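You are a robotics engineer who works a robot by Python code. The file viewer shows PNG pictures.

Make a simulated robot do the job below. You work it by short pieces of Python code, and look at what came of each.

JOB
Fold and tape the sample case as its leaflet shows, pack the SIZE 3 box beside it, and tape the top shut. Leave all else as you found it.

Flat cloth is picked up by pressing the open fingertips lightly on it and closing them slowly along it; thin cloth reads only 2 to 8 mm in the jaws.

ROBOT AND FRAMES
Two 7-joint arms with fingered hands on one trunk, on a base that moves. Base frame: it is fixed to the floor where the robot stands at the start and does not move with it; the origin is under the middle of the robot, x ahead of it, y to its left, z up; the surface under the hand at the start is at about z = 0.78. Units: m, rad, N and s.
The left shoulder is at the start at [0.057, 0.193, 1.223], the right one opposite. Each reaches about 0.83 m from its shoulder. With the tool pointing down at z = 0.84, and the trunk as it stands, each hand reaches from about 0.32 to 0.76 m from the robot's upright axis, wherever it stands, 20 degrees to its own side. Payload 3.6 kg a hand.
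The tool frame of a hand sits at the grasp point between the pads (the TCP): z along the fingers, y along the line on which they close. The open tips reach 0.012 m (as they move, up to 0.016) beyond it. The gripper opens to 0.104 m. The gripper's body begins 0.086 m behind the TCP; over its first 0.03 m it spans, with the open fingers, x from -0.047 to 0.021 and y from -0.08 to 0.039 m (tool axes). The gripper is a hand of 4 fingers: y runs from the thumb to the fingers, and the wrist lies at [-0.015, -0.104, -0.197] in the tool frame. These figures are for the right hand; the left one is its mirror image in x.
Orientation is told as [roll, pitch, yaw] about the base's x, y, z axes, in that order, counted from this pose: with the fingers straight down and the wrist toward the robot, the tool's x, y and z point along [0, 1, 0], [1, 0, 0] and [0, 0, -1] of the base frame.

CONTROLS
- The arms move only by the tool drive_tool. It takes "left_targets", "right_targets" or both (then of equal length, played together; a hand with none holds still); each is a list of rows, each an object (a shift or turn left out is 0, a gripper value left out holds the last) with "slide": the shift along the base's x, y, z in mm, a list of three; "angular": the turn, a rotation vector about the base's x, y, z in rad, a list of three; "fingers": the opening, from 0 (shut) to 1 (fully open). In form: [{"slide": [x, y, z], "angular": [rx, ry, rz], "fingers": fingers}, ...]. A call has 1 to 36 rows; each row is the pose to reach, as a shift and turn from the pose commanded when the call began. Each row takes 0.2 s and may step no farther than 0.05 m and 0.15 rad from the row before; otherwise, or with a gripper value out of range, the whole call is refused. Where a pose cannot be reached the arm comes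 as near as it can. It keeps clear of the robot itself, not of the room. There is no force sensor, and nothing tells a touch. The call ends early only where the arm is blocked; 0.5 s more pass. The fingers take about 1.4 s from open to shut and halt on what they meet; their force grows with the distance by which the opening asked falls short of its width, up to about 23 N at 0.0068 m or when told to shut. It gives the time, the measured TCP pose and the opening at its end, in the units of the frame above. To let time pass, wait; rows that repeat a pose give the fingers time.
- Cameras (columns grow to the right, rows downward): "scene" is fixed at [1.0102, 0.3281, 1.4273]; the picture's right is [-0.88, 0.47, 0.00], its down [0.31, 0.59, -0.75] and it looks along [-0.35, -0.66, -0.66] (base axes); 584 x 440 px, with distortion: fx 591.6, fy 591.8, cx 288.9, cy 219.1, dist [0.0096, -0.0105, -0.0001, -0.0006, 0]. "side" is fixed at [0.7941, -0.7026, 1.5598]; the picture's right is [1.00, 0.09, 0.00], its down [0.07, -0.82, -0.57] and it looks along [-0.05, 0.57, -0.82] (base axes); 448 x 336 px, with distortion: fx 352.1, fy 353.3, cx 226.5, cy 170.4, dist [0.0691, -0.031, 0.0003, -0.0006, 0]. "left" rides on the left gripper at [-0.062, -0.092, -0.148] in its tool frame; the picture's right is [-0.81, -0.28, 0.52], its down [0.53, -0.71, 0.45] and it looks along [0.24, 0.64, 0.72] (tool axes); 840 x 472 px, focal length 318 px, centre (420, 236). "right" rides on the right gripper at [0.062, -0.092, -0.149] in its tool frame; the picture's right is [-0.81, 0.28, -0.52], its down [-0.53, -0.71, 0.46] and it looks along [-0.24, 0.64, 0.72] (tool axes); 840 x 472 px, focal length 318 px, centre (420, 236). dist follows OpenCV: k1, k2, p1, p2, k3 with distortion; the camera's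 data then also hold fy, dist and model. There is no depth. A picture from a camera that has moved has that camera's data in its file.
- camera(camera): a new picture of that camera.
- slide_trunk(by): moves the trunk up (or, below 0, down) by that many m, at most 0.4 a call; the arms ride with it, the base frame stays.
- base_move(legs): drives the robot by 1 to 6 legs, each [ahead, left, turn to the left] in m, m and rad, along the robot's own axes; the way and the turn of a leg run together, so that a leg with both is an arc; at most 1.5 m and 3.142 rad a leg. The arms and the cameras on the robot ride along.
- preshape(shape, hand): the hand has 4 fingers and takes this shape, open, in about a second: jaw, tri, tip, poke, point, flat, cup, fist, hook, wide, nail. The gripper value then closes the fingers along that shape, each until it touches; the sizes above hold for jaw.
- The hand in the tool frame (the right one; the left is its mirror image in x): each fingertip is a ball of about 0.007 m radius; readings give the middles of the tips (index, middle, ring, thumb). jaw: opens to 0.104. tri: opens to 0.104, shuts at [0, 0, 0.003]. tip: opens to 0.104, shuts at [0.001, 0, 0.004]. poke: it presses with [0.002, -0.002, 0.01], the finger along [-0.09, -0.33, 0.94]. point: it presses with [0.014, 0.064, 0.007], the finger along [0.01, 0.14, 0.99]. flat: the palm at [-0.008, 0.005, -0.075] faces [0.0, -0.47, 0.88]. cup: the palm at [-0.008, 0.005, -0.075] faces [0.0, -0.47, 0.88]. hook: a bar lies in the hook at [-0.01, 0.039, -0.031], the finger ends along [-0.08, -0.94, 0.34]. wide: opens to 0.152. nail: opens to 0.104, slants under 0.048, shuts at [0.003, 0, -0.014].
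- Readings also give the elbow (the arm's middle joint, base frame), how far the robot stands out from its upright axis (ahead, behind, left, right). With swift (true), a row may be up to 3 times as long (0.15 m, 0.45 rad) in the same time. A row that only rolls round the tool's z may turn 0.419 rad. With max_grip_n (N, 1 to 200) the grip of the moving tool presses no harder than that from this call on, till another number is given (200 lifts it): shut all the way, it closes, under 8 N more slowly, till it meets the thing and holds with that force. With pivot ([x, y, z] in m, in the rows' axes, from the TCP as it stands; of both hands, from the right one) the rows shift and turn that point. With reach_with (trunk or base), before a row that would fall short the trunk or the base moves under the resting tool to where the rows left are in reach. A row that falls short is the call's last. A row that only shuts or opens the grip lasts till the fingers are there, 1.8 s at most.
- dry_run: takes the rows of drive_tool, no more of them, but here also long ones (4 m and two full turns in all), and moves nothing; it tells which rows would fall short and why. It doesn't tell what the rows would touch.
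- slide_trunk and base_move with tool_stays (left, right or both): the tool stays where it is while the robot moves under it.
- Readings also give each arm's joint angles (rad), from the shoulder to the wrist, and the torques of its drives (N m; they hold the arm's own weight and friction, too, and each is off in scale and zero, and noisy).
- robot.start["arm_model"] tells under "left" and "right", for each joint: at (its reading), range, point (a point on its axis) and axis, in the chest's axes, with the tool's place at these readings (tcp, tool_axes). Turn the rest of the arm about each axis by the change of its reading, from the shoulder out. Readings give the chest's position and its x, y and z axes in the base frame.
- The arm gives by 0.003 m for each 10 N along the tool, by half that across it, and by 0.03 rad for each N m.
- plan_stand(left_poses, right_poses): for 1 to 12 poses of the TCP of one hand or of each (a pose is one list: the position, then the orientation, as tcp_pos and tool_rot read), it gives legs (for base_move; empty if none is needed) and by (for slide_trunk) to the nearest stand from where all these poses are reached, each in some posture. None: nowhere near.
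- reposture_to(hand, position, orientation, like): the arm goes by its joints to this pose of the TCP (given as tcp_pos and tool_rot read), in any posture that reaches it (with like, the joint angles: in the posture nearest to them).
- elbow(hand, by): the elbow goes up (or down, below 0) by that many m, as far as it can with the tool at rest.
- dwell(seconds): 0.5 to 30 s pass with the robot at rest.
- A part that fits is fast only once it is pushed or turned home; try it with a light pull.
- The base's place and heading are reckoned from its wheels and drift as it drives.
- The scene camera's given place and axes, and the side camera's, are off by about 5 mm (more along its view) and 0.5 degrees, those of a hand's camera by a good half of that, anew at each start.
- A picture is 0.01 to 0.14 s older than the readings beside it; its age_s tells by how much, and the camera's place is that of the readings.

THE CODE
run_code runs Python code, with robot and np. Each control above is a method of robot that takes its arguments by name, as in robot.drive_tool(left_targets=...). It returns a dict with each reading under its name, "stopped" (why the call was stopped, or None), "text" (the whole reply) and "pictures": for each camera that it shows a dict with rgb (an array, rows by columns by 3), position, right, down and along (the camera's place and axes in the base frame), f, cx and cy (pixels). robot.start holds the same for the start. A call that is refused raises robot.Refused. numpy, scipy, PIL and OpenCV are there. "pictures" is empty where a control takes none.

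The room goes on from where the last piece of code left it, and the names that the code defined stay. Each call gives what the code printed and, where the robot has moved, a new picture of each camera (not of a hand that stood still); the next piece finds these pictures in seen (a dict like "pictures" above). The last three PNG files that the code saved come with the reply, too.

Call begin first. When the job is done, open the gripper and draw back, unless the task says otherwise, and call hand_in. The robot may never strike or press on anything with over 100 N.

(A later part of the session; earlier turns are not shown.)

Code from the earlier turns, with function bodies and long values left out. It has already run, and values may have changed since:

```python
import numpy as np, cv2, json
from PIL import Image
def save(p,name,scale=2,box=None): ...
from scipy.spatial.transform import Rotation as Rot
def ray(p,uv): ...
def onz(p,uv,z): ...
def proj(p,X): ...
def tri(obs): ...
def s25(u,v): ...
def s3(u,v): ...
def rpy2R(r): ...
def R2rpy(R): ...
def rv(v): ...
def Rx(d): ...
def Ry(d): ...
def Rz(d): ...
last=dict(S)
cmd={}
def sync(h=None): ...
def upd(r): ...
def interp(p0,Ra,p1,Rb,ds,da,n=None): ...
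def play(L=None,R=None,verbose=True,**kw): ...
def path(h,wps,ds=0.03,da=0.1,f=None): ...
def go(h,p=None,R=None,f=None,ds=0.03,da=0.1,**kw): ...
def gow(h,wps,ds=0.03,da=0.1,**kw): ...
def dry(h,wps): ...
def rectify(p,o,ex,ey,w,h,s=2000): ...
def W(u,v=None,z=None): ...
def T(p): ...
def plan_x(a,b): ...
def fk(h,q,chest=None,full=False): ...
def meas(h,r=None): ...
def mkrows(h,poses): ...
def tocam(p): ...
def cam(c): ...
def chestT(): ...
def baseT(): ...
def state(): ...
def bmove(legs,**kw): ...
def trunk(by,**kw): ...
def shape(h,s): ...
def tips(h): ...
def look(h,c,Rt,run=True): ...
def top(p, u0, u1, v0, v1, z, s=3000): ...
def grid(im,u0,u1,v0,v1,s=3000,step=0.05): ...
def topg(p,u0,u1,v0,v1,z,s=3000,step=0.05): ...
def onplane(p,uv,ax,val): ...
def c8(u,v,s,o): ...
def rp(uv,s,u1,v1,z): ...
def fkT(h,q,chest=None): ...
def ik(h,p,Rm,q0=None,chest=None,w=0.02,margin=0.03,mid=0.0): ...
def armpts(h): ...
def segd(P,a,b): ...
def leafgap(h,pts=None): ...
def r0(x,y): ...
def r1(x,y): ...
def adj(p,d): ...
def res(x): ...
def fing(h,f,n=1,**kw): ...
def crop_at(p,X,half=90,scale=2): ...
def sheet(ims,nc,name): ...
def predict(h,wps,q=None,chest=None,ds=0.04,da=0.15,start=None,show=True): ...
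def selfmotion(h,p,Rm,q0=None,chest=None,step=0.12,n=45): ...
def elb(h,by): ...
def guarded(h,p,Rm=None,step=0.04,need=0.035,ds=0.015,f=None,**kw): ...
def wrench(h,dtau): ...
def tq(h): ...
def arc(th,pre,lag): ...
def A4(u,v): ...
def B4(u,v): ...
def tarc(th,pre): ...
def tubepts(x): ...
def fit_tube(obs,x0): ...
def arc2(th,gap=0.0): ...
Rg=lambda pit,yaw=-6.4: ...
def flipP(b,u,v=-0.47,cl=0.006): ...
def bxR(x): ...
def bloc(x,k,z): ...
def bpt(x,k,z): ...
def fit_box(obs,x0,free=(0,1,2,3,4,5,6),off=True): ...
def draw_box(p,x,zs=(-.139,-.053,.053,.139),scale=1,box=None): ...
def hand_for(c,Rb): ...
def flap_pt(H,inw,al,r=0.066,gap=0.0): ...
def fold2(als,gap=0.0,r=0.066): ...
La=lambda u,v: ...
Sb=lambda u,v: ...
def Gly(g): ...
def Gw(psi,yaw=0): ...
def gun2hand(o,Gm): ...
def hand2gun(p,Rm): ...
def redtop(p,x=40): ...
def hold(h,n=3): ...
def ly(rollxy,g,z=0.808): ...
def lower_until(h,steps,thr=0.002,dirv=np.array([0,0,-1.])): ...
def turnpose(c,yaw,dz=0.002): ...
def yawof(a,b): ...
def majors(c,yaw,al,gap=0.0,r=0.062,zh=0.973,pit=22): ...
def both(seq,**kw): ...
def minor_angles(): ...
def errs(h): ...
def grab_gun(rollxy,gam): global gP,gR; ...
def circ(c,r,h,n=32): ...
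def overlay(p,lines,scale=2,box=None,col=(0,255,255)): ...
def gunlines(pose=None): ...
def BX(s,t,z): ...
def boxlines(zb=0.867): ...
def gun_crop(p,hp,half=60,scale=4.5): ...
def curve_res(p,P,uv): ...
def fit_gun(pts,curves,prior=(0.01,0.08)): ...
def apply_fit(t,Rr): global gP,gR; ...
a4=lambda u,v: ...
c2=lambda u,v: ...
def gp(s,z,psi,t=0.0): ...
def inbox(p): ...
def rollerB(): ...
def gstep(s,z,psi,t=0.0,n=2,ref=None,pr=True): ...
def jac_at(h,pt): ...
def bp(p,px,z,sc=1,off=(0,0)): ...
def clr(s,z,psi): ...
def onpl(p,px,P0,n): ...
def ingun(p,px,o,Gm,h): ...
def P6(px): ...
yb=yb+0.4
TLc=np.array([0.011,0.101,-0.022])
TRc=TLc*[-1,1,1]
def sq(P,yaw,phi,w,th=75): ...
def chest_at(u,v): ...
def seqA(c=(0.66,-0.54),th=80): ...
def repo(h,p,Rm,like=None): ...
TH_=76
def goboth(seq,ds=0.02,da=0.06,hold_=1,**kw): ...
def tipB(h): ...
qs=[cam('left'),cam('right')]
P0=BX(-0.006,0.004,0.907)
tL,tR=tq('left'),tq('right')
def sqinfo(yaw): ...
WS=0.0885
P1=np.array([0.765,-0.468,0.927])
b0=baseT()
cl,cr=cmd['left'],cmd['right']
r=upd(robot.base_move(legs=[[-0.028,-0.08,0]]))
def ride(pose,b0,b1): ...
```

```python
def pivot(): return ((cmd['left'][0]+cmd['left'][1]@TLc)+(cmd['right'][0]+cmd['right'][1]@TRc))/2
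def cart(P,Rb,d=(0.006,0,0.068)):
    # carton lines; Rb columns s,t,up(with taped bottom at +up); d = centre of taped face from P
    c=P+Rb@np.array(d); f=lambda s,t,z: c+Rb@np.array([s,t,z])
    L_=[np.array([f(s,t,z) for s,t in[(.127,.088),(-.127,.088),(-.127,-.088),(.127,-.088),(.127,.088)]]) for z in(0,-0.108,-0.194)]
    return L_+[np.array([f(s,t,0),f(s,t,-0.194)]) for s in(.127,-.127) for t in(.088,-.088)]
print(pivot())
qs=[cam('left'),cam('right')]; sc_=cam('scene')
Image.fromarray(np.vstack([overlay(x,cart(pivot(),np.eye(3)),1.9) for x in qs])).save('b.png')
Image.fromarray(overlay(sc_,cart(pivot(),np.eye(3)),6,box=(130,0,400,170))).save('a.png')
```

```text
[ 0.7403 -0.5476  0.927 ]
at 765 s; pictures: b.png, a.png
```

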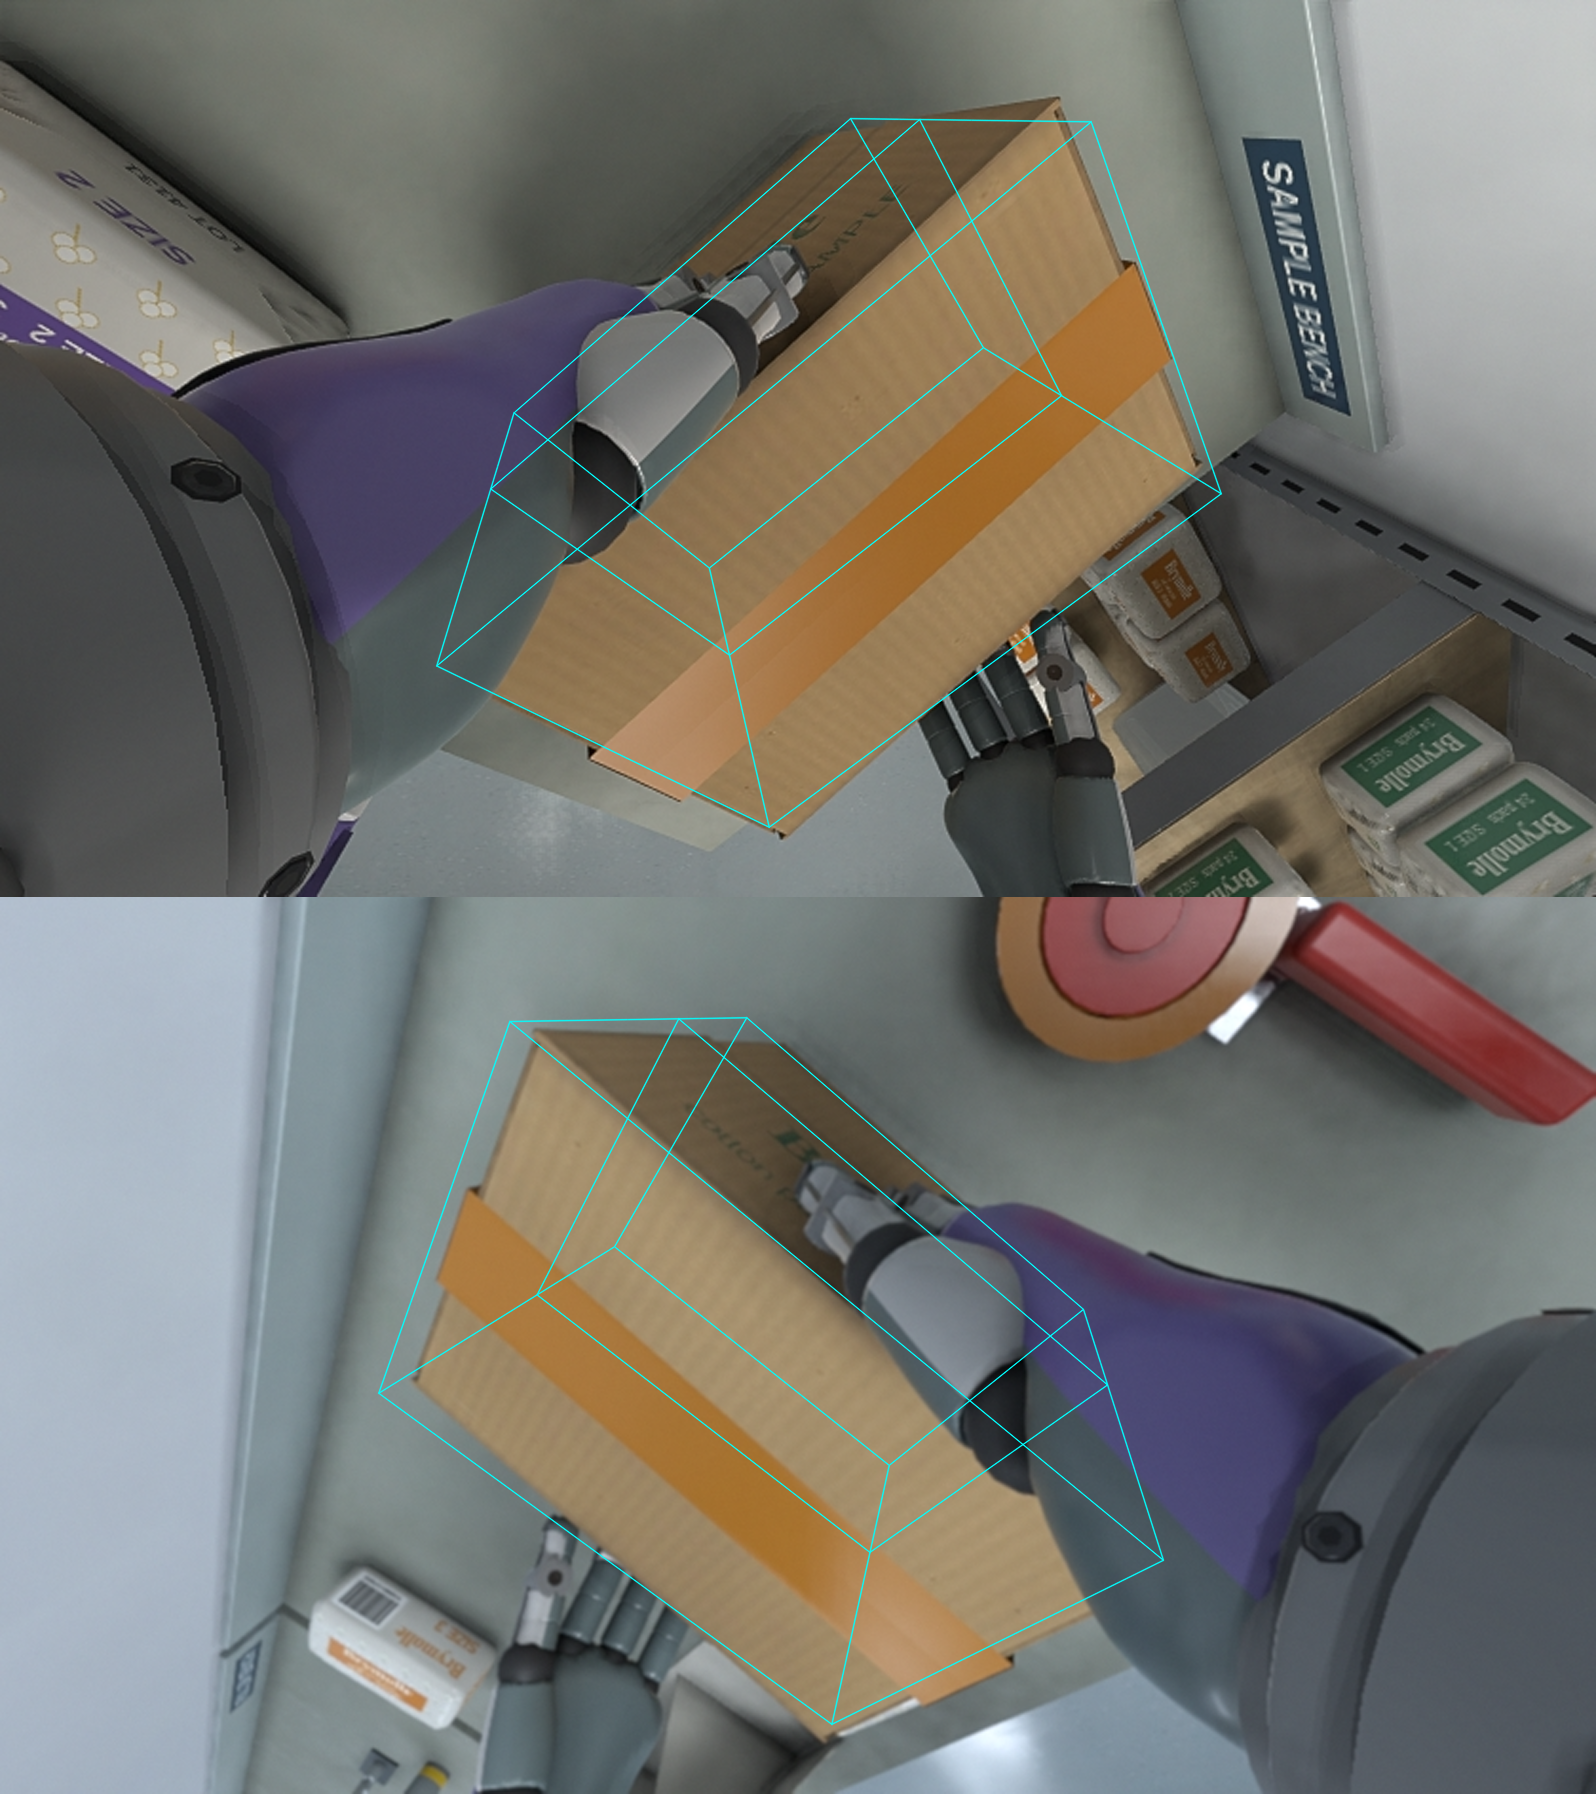

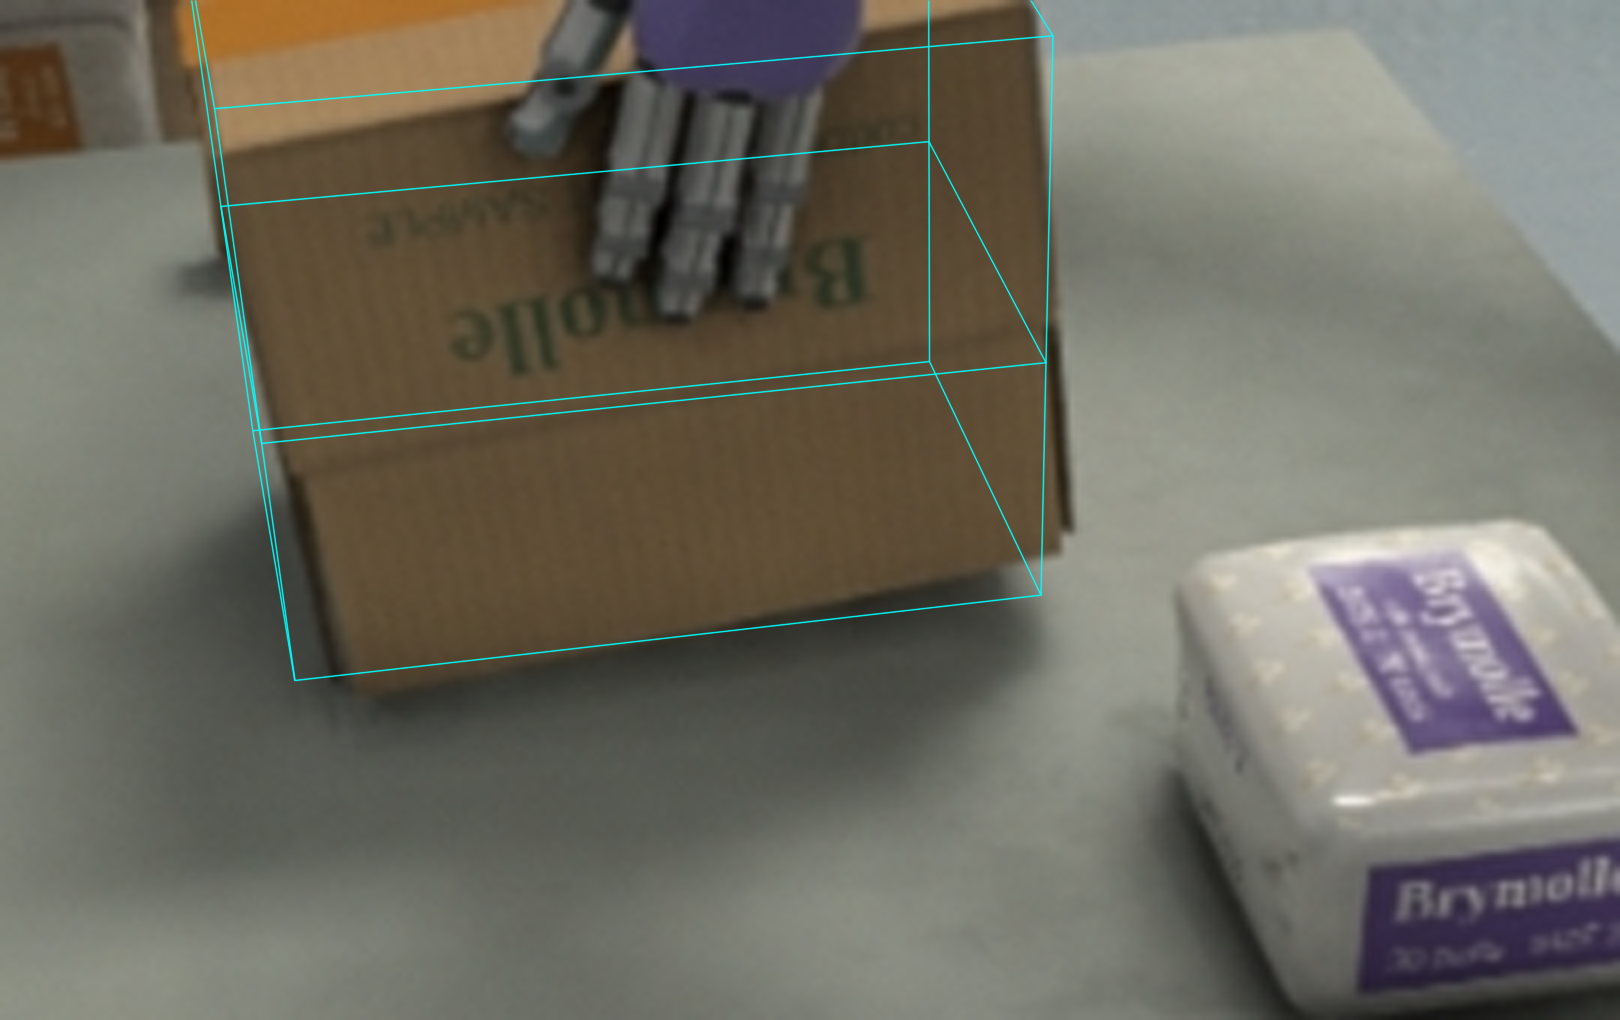

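```python
P2=np.array([0.655,-0.545,0.927])
goboth([sq(P2,0,80,WS,TH_)],ds=0.012,da=0.03); sqinfo(0)
goboth([sq(P2-[0,0,0.019],0,80,WS,TH_)],ds=0.004); sqinfo(0)
goboth([sq(P2-[0,0,0.019],0,80,0.098,TH_)],ds=0.003); goboth([sq(P2-[0,0,0.019],0,80,0.12,TH_)],ds=0.01)
for f in (1.0,0.75,0.0):
    play(L=[(*cmd['left'],f)]*2,R=[(*cmd['right'],f)]*2,verbose=False)
    A_=np.array(last['left_fingertips']); B_=np.array(last['right_fingertips']); print(f,A_.tolist(),B_.tolist())
qs=[cam('left'),cam('right')]; sc_=cam('scene'); C=cart(np.array([0.655,-0.545,0.907]),np.eye(3),(0,0,0.068))
Image.fromarray(np.vstack([overlay(x,C,1.9) for x in qs])).save('b.png')
Image.fromarray(overlay(sc_,C,6,box=(170,0,440,170))).save('a.png')
```

```text
tip gap [0.1792 0.1748 0.1814] F 17.0 6.3 err (array([-3.4,  3.8, -1.1]), 1.2) (array([-1.9, -4.5, -1.4]), 1.4)
  tip gap [0.1779 0.1722 0.181 ] F 17.4 4.1 err (array([-2. ,  3.8, -1.4]), 1.2) (array([-2.3, -4. ,  0.5]), 1.4)
1.0 [[-0.0122, 0.0962, -0.0238], [0.01, 0.1061, -0.0191], [0.0325, 0.0998, -0.0271], [-0.0409, 0.0558, -0.0469]] [[0.0122, 0.0967, -0.0258], [-0.01, 0.106, -0.02], [-0.0332, 0.0969, -0.0243], [0.0411, 0.0561, -0.0467]]
0.75 [[-0.0122, 0.0962, -0.0238], [0.01, 0.1061, -0.0191], [0.0325, 0.0998, -0.0271], [-0.0409, 0.0558, -0.0469]] [[0.0122, 0.0967, -0.0258], [-0.01, 0.106, -0.02], [-0.0332, 0.0969, -0.0243], [0.0411, 0.0561, -0.0467]]
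0.0 [[-0.0122, 0.0962, -0.0238], [0.01, 0.1061, -0.0191], [0.0325, 0.0998, -0.0271], [-0.0409, 0.0558, -0.0469]] [[0.0122, 0.0967, -0.0258], [-0.01, 0.106, -0.02], [-0.0332, 0.0969, -0.0243], [0.0411, 0.0561, -0.0467]]
at 787 s; pictures: scene, right, left, side, b.png, a.png
```

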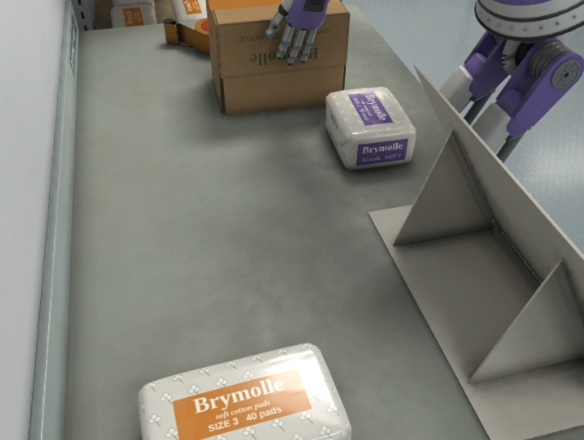

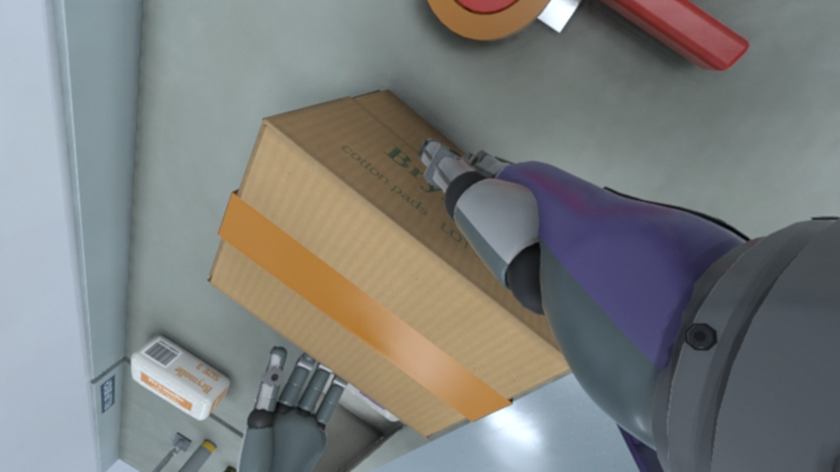

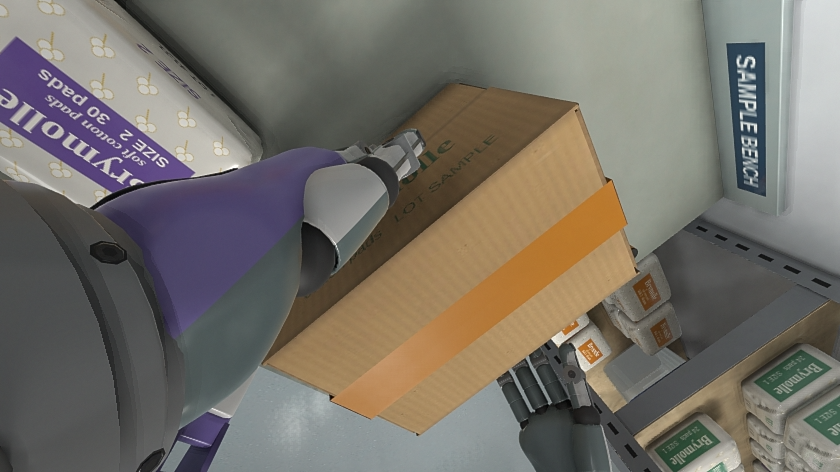

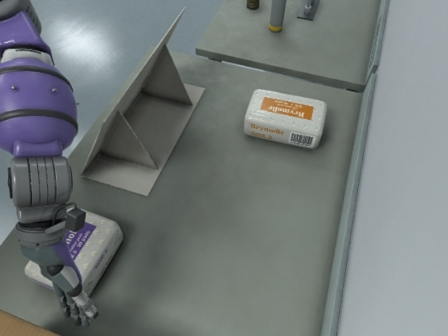

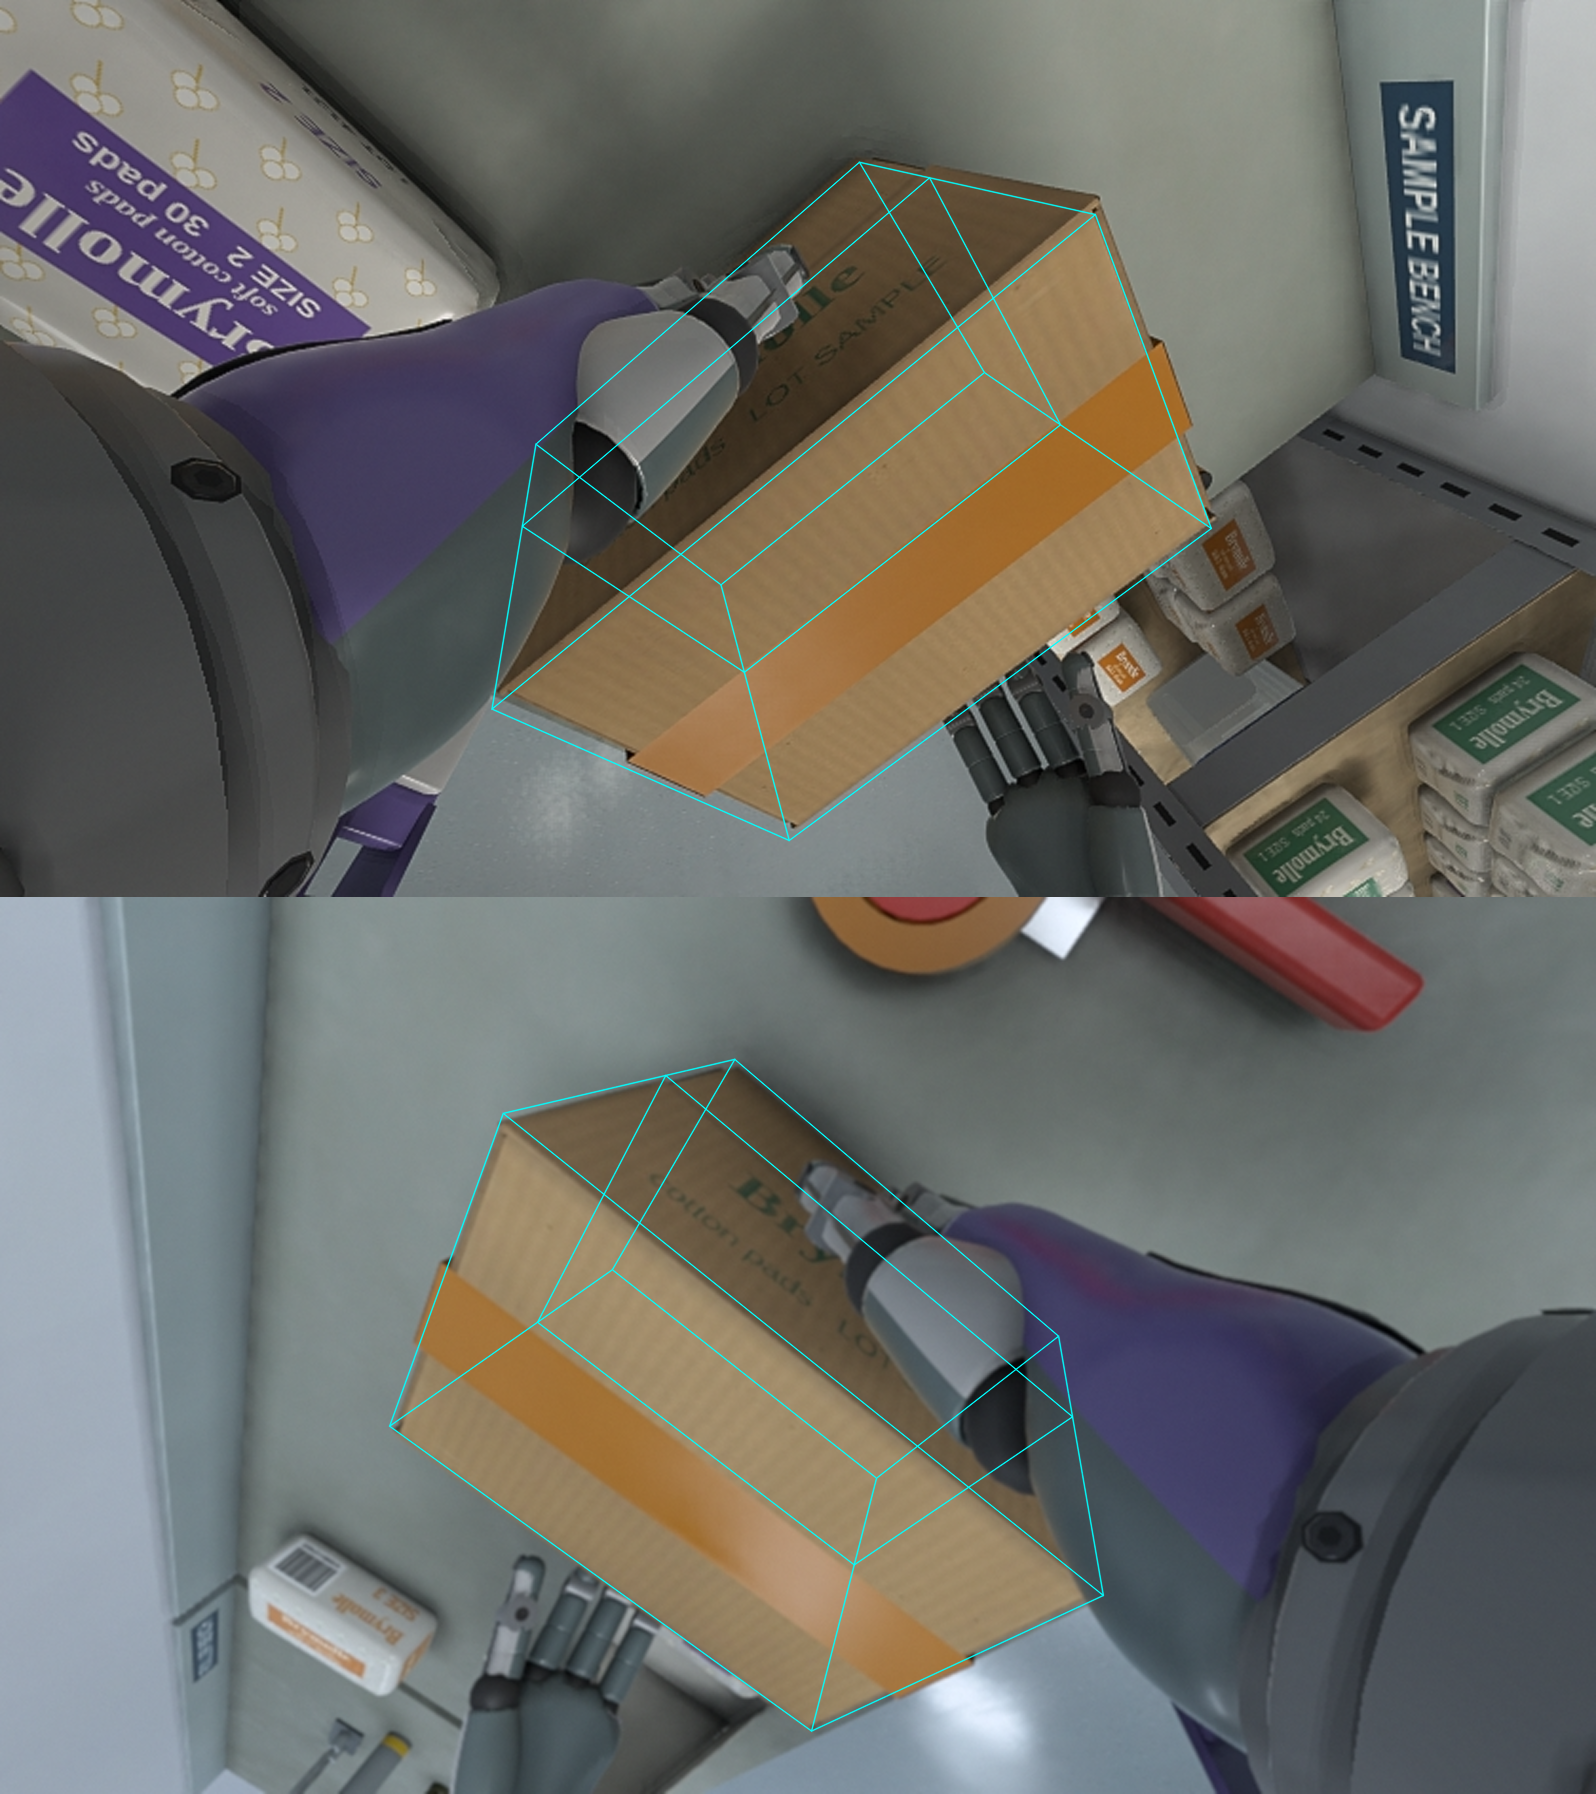

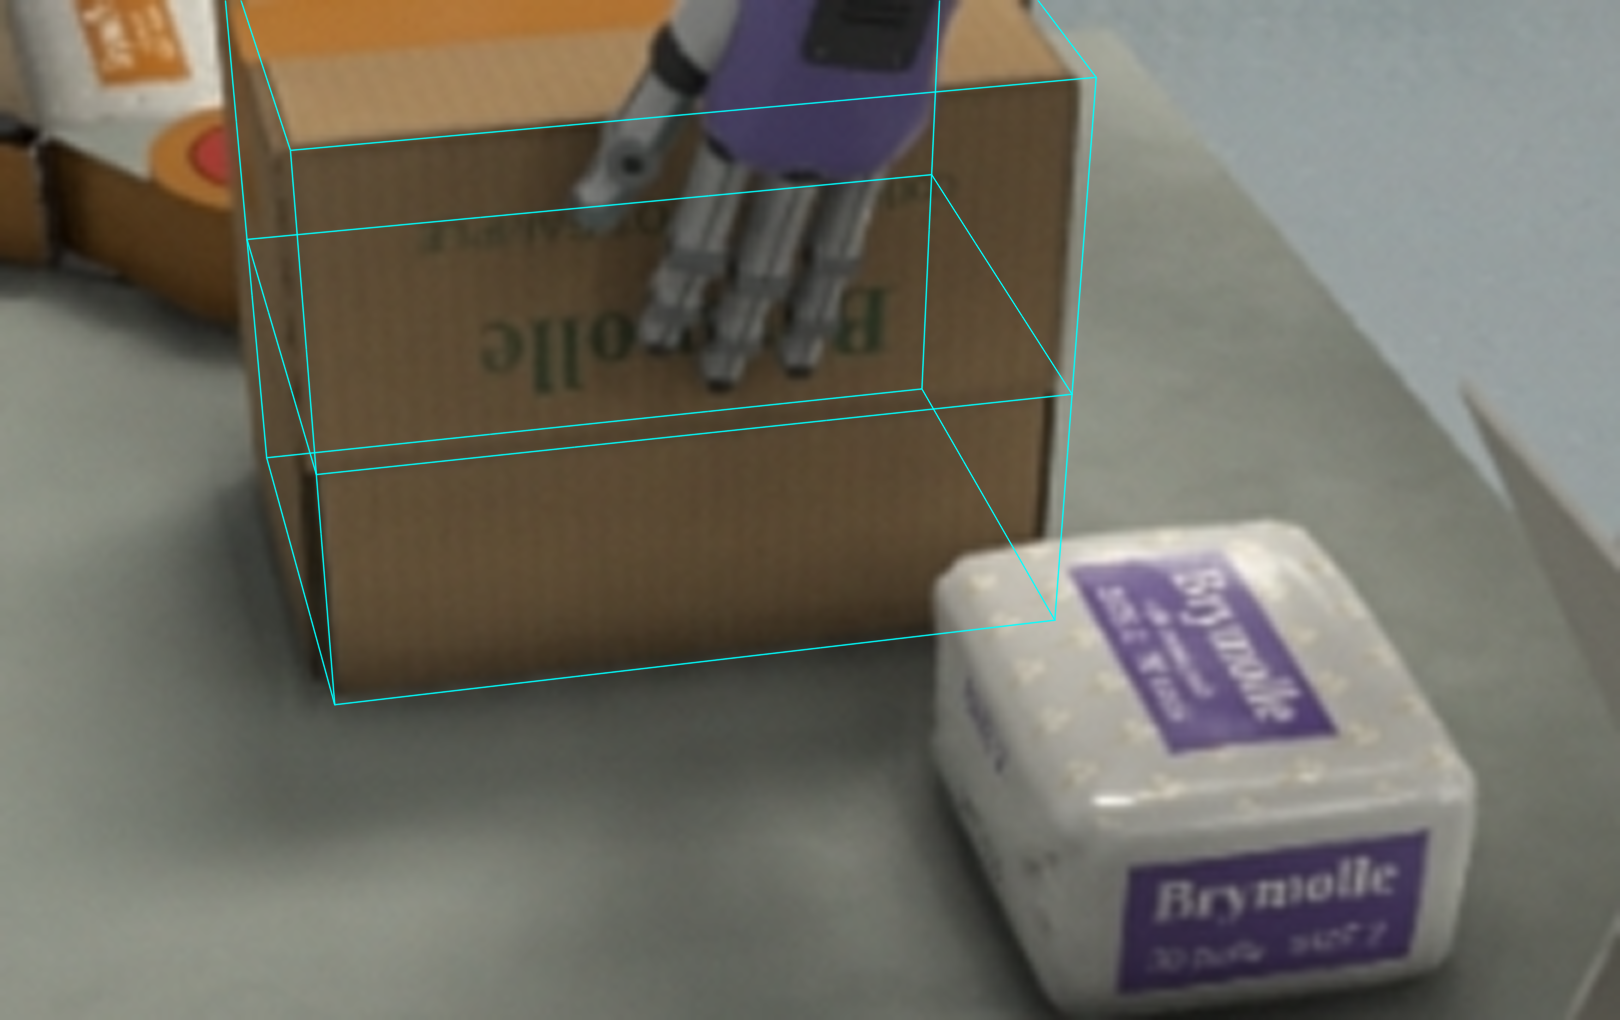

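```python
save(sc_,'a.png',14,box=(195,0,255,120))
TH_=65
PA=np.array([0.659,-0.543,0.905])
goboth([sq(PA,0,100,0.125,TH_),sq(PA,0,122,0.115,TH_)]); state(); print(leafgap('left'))
S=[sq(PA+d,0,f,WS,TH_) for d,f in [([0,0,0],122),([0,0,0.05],115),([0,0,0.075],100),([0.005,0,0.075],80),([0.01,0,0.075],60),([0.012,0,0.06],45),([0.012,0,0.035],35),([0.012,0,0.004],32)]]
def dry2(S):
    r=robot.dry_run(left_targets=mkrows('left',[s[0] for s in S]),right_targets=mkrows('right',[s[1] for s in S])); print(r['text'][:600]); return r
dry2(S)
for i,h in enumerate(('left','right')): predict(h,[s[i] for s in S])
```

```text
left [ 0.7089 -0.4893  0.9693] [ 56.3  50.5 138.6] op 0.0959 flat q [ 1.94  0.45 -1.92  1.    2.45 -1.5   2.09] el [ 0.54 -0.24  1.21]
right [ 0.7097 -0.5971  0.9691] [ -55.6   50.1 -138.3] op 0.0 flat q [ 1.8   0.47 -1.61  1.    2.2  -1.6   2.21] el [ 0.53 -0.85  1.18]
t 790.4 base [ 0.1938 -0.5508  0.0026] chest [ 0.2273 -0.5479  1.2348] bow 22.5 trunk [-0.455, 0.081]
[0.145 0.149 0.292 0.312]
every row is in reach
left fingertips at the last pose, as now bent (base frame): [[0.542, -0.607, 0.932], [0.54, -0.607, 0.908], [0.523, -0.598, 0.892], [0.52, -0.597, 0.981]]
right fingertips at the last pose, as now bent (base frame): [[0.498, -0.78, 0.932], [0.496, -0.779, 0.907], [0.476, -0.774, 0.893], [0.475, -0.777, 0.981]]
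left [ 0.7119 -0.5171  0.9689] err 0.000 q [ 1.94  0.39 -1.92  0.97  2.46 -1.49  2.13] el [ 0.54 -0.26  1.21] wr [ 0.79 -0.38  1.13] leaf [0.152 0.157 0.314 0.334]
left [ 0.7037 -0.5171  1.0249] err 0.000 q [ 2.08  0.51 -1.91  1.24  2.42 -1.38  2.23] el [ 0.53 -0.23  1.25] wr [ 0.77 -0.38  1.19] leaf [0.158 0.163 0.314 0.334]
left [ 0.6841 -0.5171  1.0591] err 0.000 q [ 2.23  0.68 -1.93  1.62  2.25 -1.13  2.35] el [ 0.5  -0.18  1.29] wr [ 0.7  -0.38  1.24] leaf [0.178 0.182 0.306 0.326]
left [ 0.6606 -0.5171  1.0629] err 0.000 q [ 2.37  0.82 -2.04  2.01  1.85 -0.8   2.58] el [ 0.46 -0.15  1.31] wr [ 0.61 -0.38  1.24] leaf [0.197 0.196 0.28  0.3  ]
left [ 0.6374 -0.5171  1.0567] err 0.000 q [ 2.09  0.98 -1.8   2.33  1.09 -0.85  2.97] el [ 0.44 -0.11  1.25] wr [ 0.54 -0.38  1.2 ] leaf [0.165 0.158 0.257 0.277]
left [ 0.6206 -0.5171  1.0309] err 0.000 q [ 1.47  1.03 -1.39  2.47  0.53 -1.    2.97] el [ 0.41 -0.1   1.14] wr [ 0.48 -0.38  1.15] leaf [0.11  0.108 0.24  0.26 ]
left [ 0.6099 -0.5171  0.9962] err 0.000 q [ 1.13  1.02 -1.31  2.47  0.08 -0.95  2.97] el [ 0.38 -0.1   1.09] wr [ 0.46 -0.38  1.09] leaf [0.11  0.107 0.234 0.254]
left [ 0.6071 -0.5171  0.9619] err 0.000 q [ 0.94  0.99 -1.25  2.39 -0.12 -0.86  2.97] el [ 0.35 -0.11  1.07] wr [ 0.45 -0.38  1.04] leaf [0.12  0.112 0.228 0.248]
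right [ 0.7119 -0.5689  0.9689] err 0.000 q [ 1.8   0.4  -1.6   0.98  2.21 -1.58  2.24] el [ 0.54 -0.84  1.18] wr [ 0.79 -0.7   1.13] leaf [0.64  0.576 0.432 0.586]
right [ 0.7037 -0.5689  1.0249] err 0.000 q [ 1.9   0.53 -1.58  1.25  2.18 -1.5   2.36] el [ 0.53 -0.87  1.21] wr [ 0.77 -0.7   1.19] leaf [0.648 0.576 0.423 0.583]
right [ 0.6841 -0.5689  1.0591] err 0.000 q [ 1.99  0.69 -1.58  1.62  2.02 -1.29  2.49] el [ 0.5  -0.92  1.23] wr [ 0.7  -0.7   1.24] leaf [0.652 0.571 0.417 0.574]
right [ 0.6606 -0.5689  1.0629] err 0.000 q [ 2.03  0.85 -1.63  2.01  1.66 -1.03  2.67] el [ 0.47 -0.96  1.24] wr [ 0.61 -0.7   1.24] leaf [0.652 0.557 0.411 0.559]
right [ 0.6374 -0.5689  1.0567] err 0.000 q [ 1.98  0.96 -1.68  2.32  1.07 -0.92  2.97] el [ 0.45 -0.98  1.23] wr [ 0.54 -0.7   1.2 ] leaf [0.652 0.545 0.407 0.544]
right [ 0.6206 -0.5689  1.0309] err 0.000 q [ 1.44  0.99 -1.36  2.47  0.52 -1.05  2.97] el [ 0.42 -0.99  1.14] wr [ 0.48 -0.7   1.15] leaf [0.652 0.536 0.404 0.531]
right [ 0.6099 -0.5689  0.9962] err 0.000 q [ 1.13  0.98 -1.31  2.46  0.08 -0.98  2.97] el [ 0.38 -0.98  1.09] wr [ 0.46 -0.7   1.09] leaf [0.652 0.533 0.404 0.523]
right [ 0.6071 -0.5689  0.9619] err 0.000 q [ 0.95  0.96 -1.27  2.39 -0.12 -0.9   2.97] el [ 0.36 -0.98  1.06] wr [ 0.45 -0.7   1.04] leaf [0.652 0.531 0.407 0.518]
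at 790 s; pictures: scene, right, left, side, a.png
```

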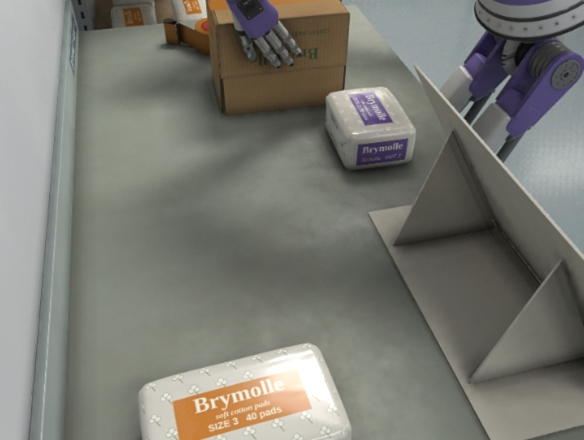

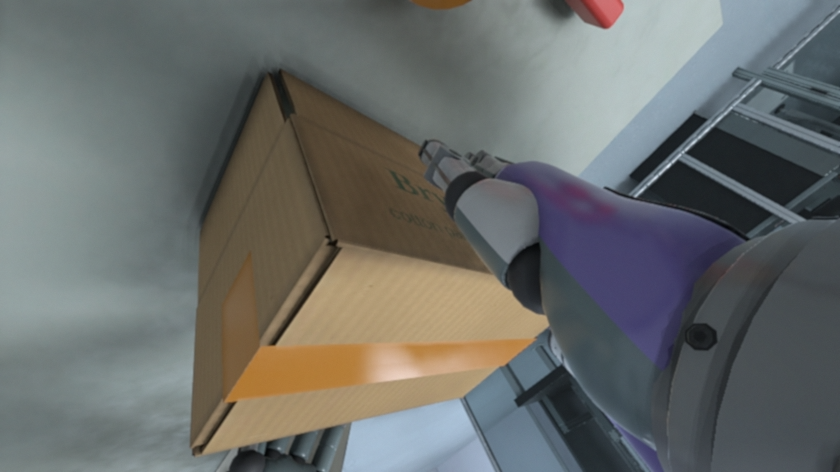

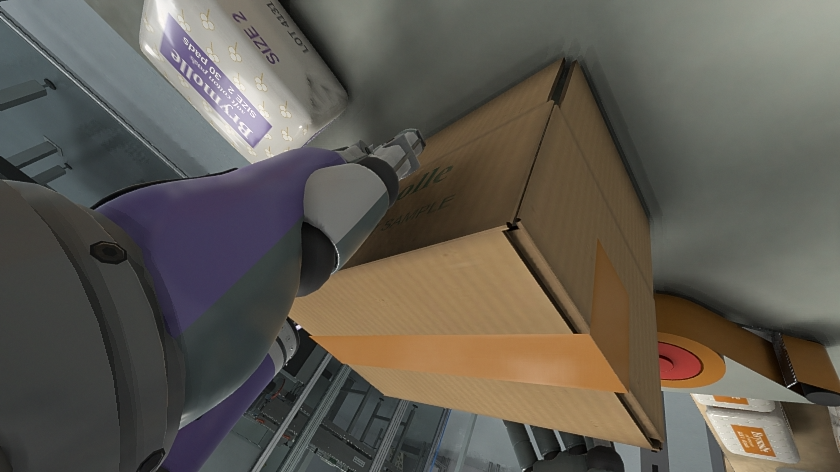

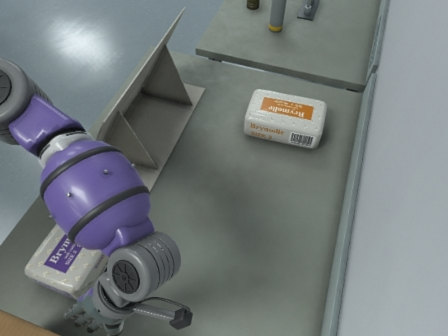

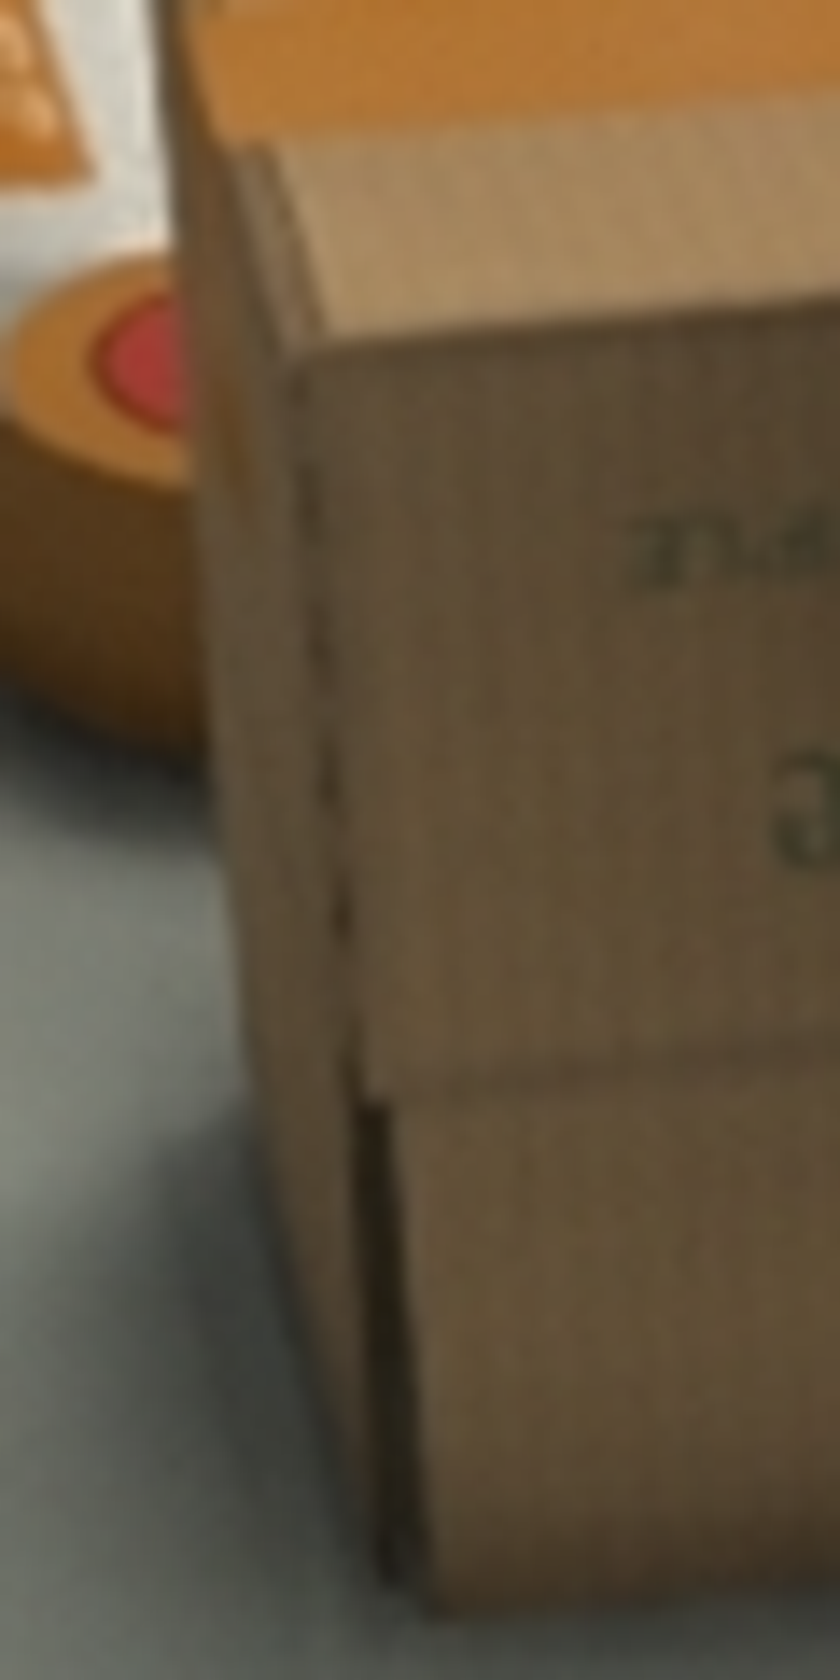

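```python
goboth([sq(PA,0,122,0.100,TH_)],ds=0.005); tL,tR=tq('left'),tq('right')
for w in (0.096,0.093,0.091,0.0895):
    goboth([sq(PA,0,122,w,TH_)],ds=0.003); print(w,end=''); sqinfo(0)
WS=0.0895
print((tips('left')-tips('right'))[:,1]-0.014)
goboth([sq(PA+[0,0,0.03],0,122,WS,TH_)],ds=0.006)
goboth([sq(PA+[0.005,0,0.06],0,112,WS,TH_),sq(PA+[0.02,0,0.072],0,92,WS,TH_)],ds=0.012,da=0.04); sqinfo(0); state()
C=cart(pivot(),Ry(-30),(0,0,0.070)); sc_=cam('scene')
Image.fromarray(overlay(sc_,C,6,box=(170,0,440,170))).save('a.png')
```

```text
0.096  tip gap [0.1812 0.1799 0.1847] F 0.3 -1.5 err (array([-2.8,  0.8,  0.5]), 0.5) (array([-1.6, -1.1, -0.8]), 0.3)
0.093  tip gap [0.1779 0.1783 0.181 ] F 2.3 1.0 err (array([-4.3,  1.3, -0. ]), 0.4) (array([-4. , -1.9, -0.4]), 0.5)
0.091  tip gap [0.1772 0.1769 0.1801] F 4.6 3.9 err (array([-3.6,  2.2,  1. ]), 0.5) (array([-3.5, -3.7,  1. ]), 0.6)
0.0895  tip gap [0.1758 0.175  0.1787] F 8.4 6.9 err (array([-3.9,  2. ,  1.3]), 0.7) (array([-3.9, -4.8,  0.8]), 0.9)
[0.1758 0.175  0.1787 0.1799]
  tip gap [0.1725 0.1729 0.1768] F 14.8 11.5 err (array([-3.2,  1.4,  0.4]), 0.9) (array([-3.3, -4.3, -1.1]), 1.3)
left [ 0.6897 -0.5147  1.0592] [ 4.  64.2 93.2] op 0.0959 flat q [ 2.23  0.73 -1.9   1.72  2.09 -1.04  2.39] el [ 0.49 -0.17  1.29]
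right [ 0.6896 -0.5742  1.0577] [ -4.5  63.7 -94.2] op 0.0959 flat q [ 2.02  0.74 -1.61  1.72  1.91 -1.19  2.51] el [ 0.5  -0.93  1.24]
t 800.5 base [ 0.1936 -0.5507  0.0026] chest [ 0.2266 -0.5481  1.234 ] bow 22.5 trunk [-0.455, 0.081]
at 801 s; pictures: scene, right, left, side, a.png
```

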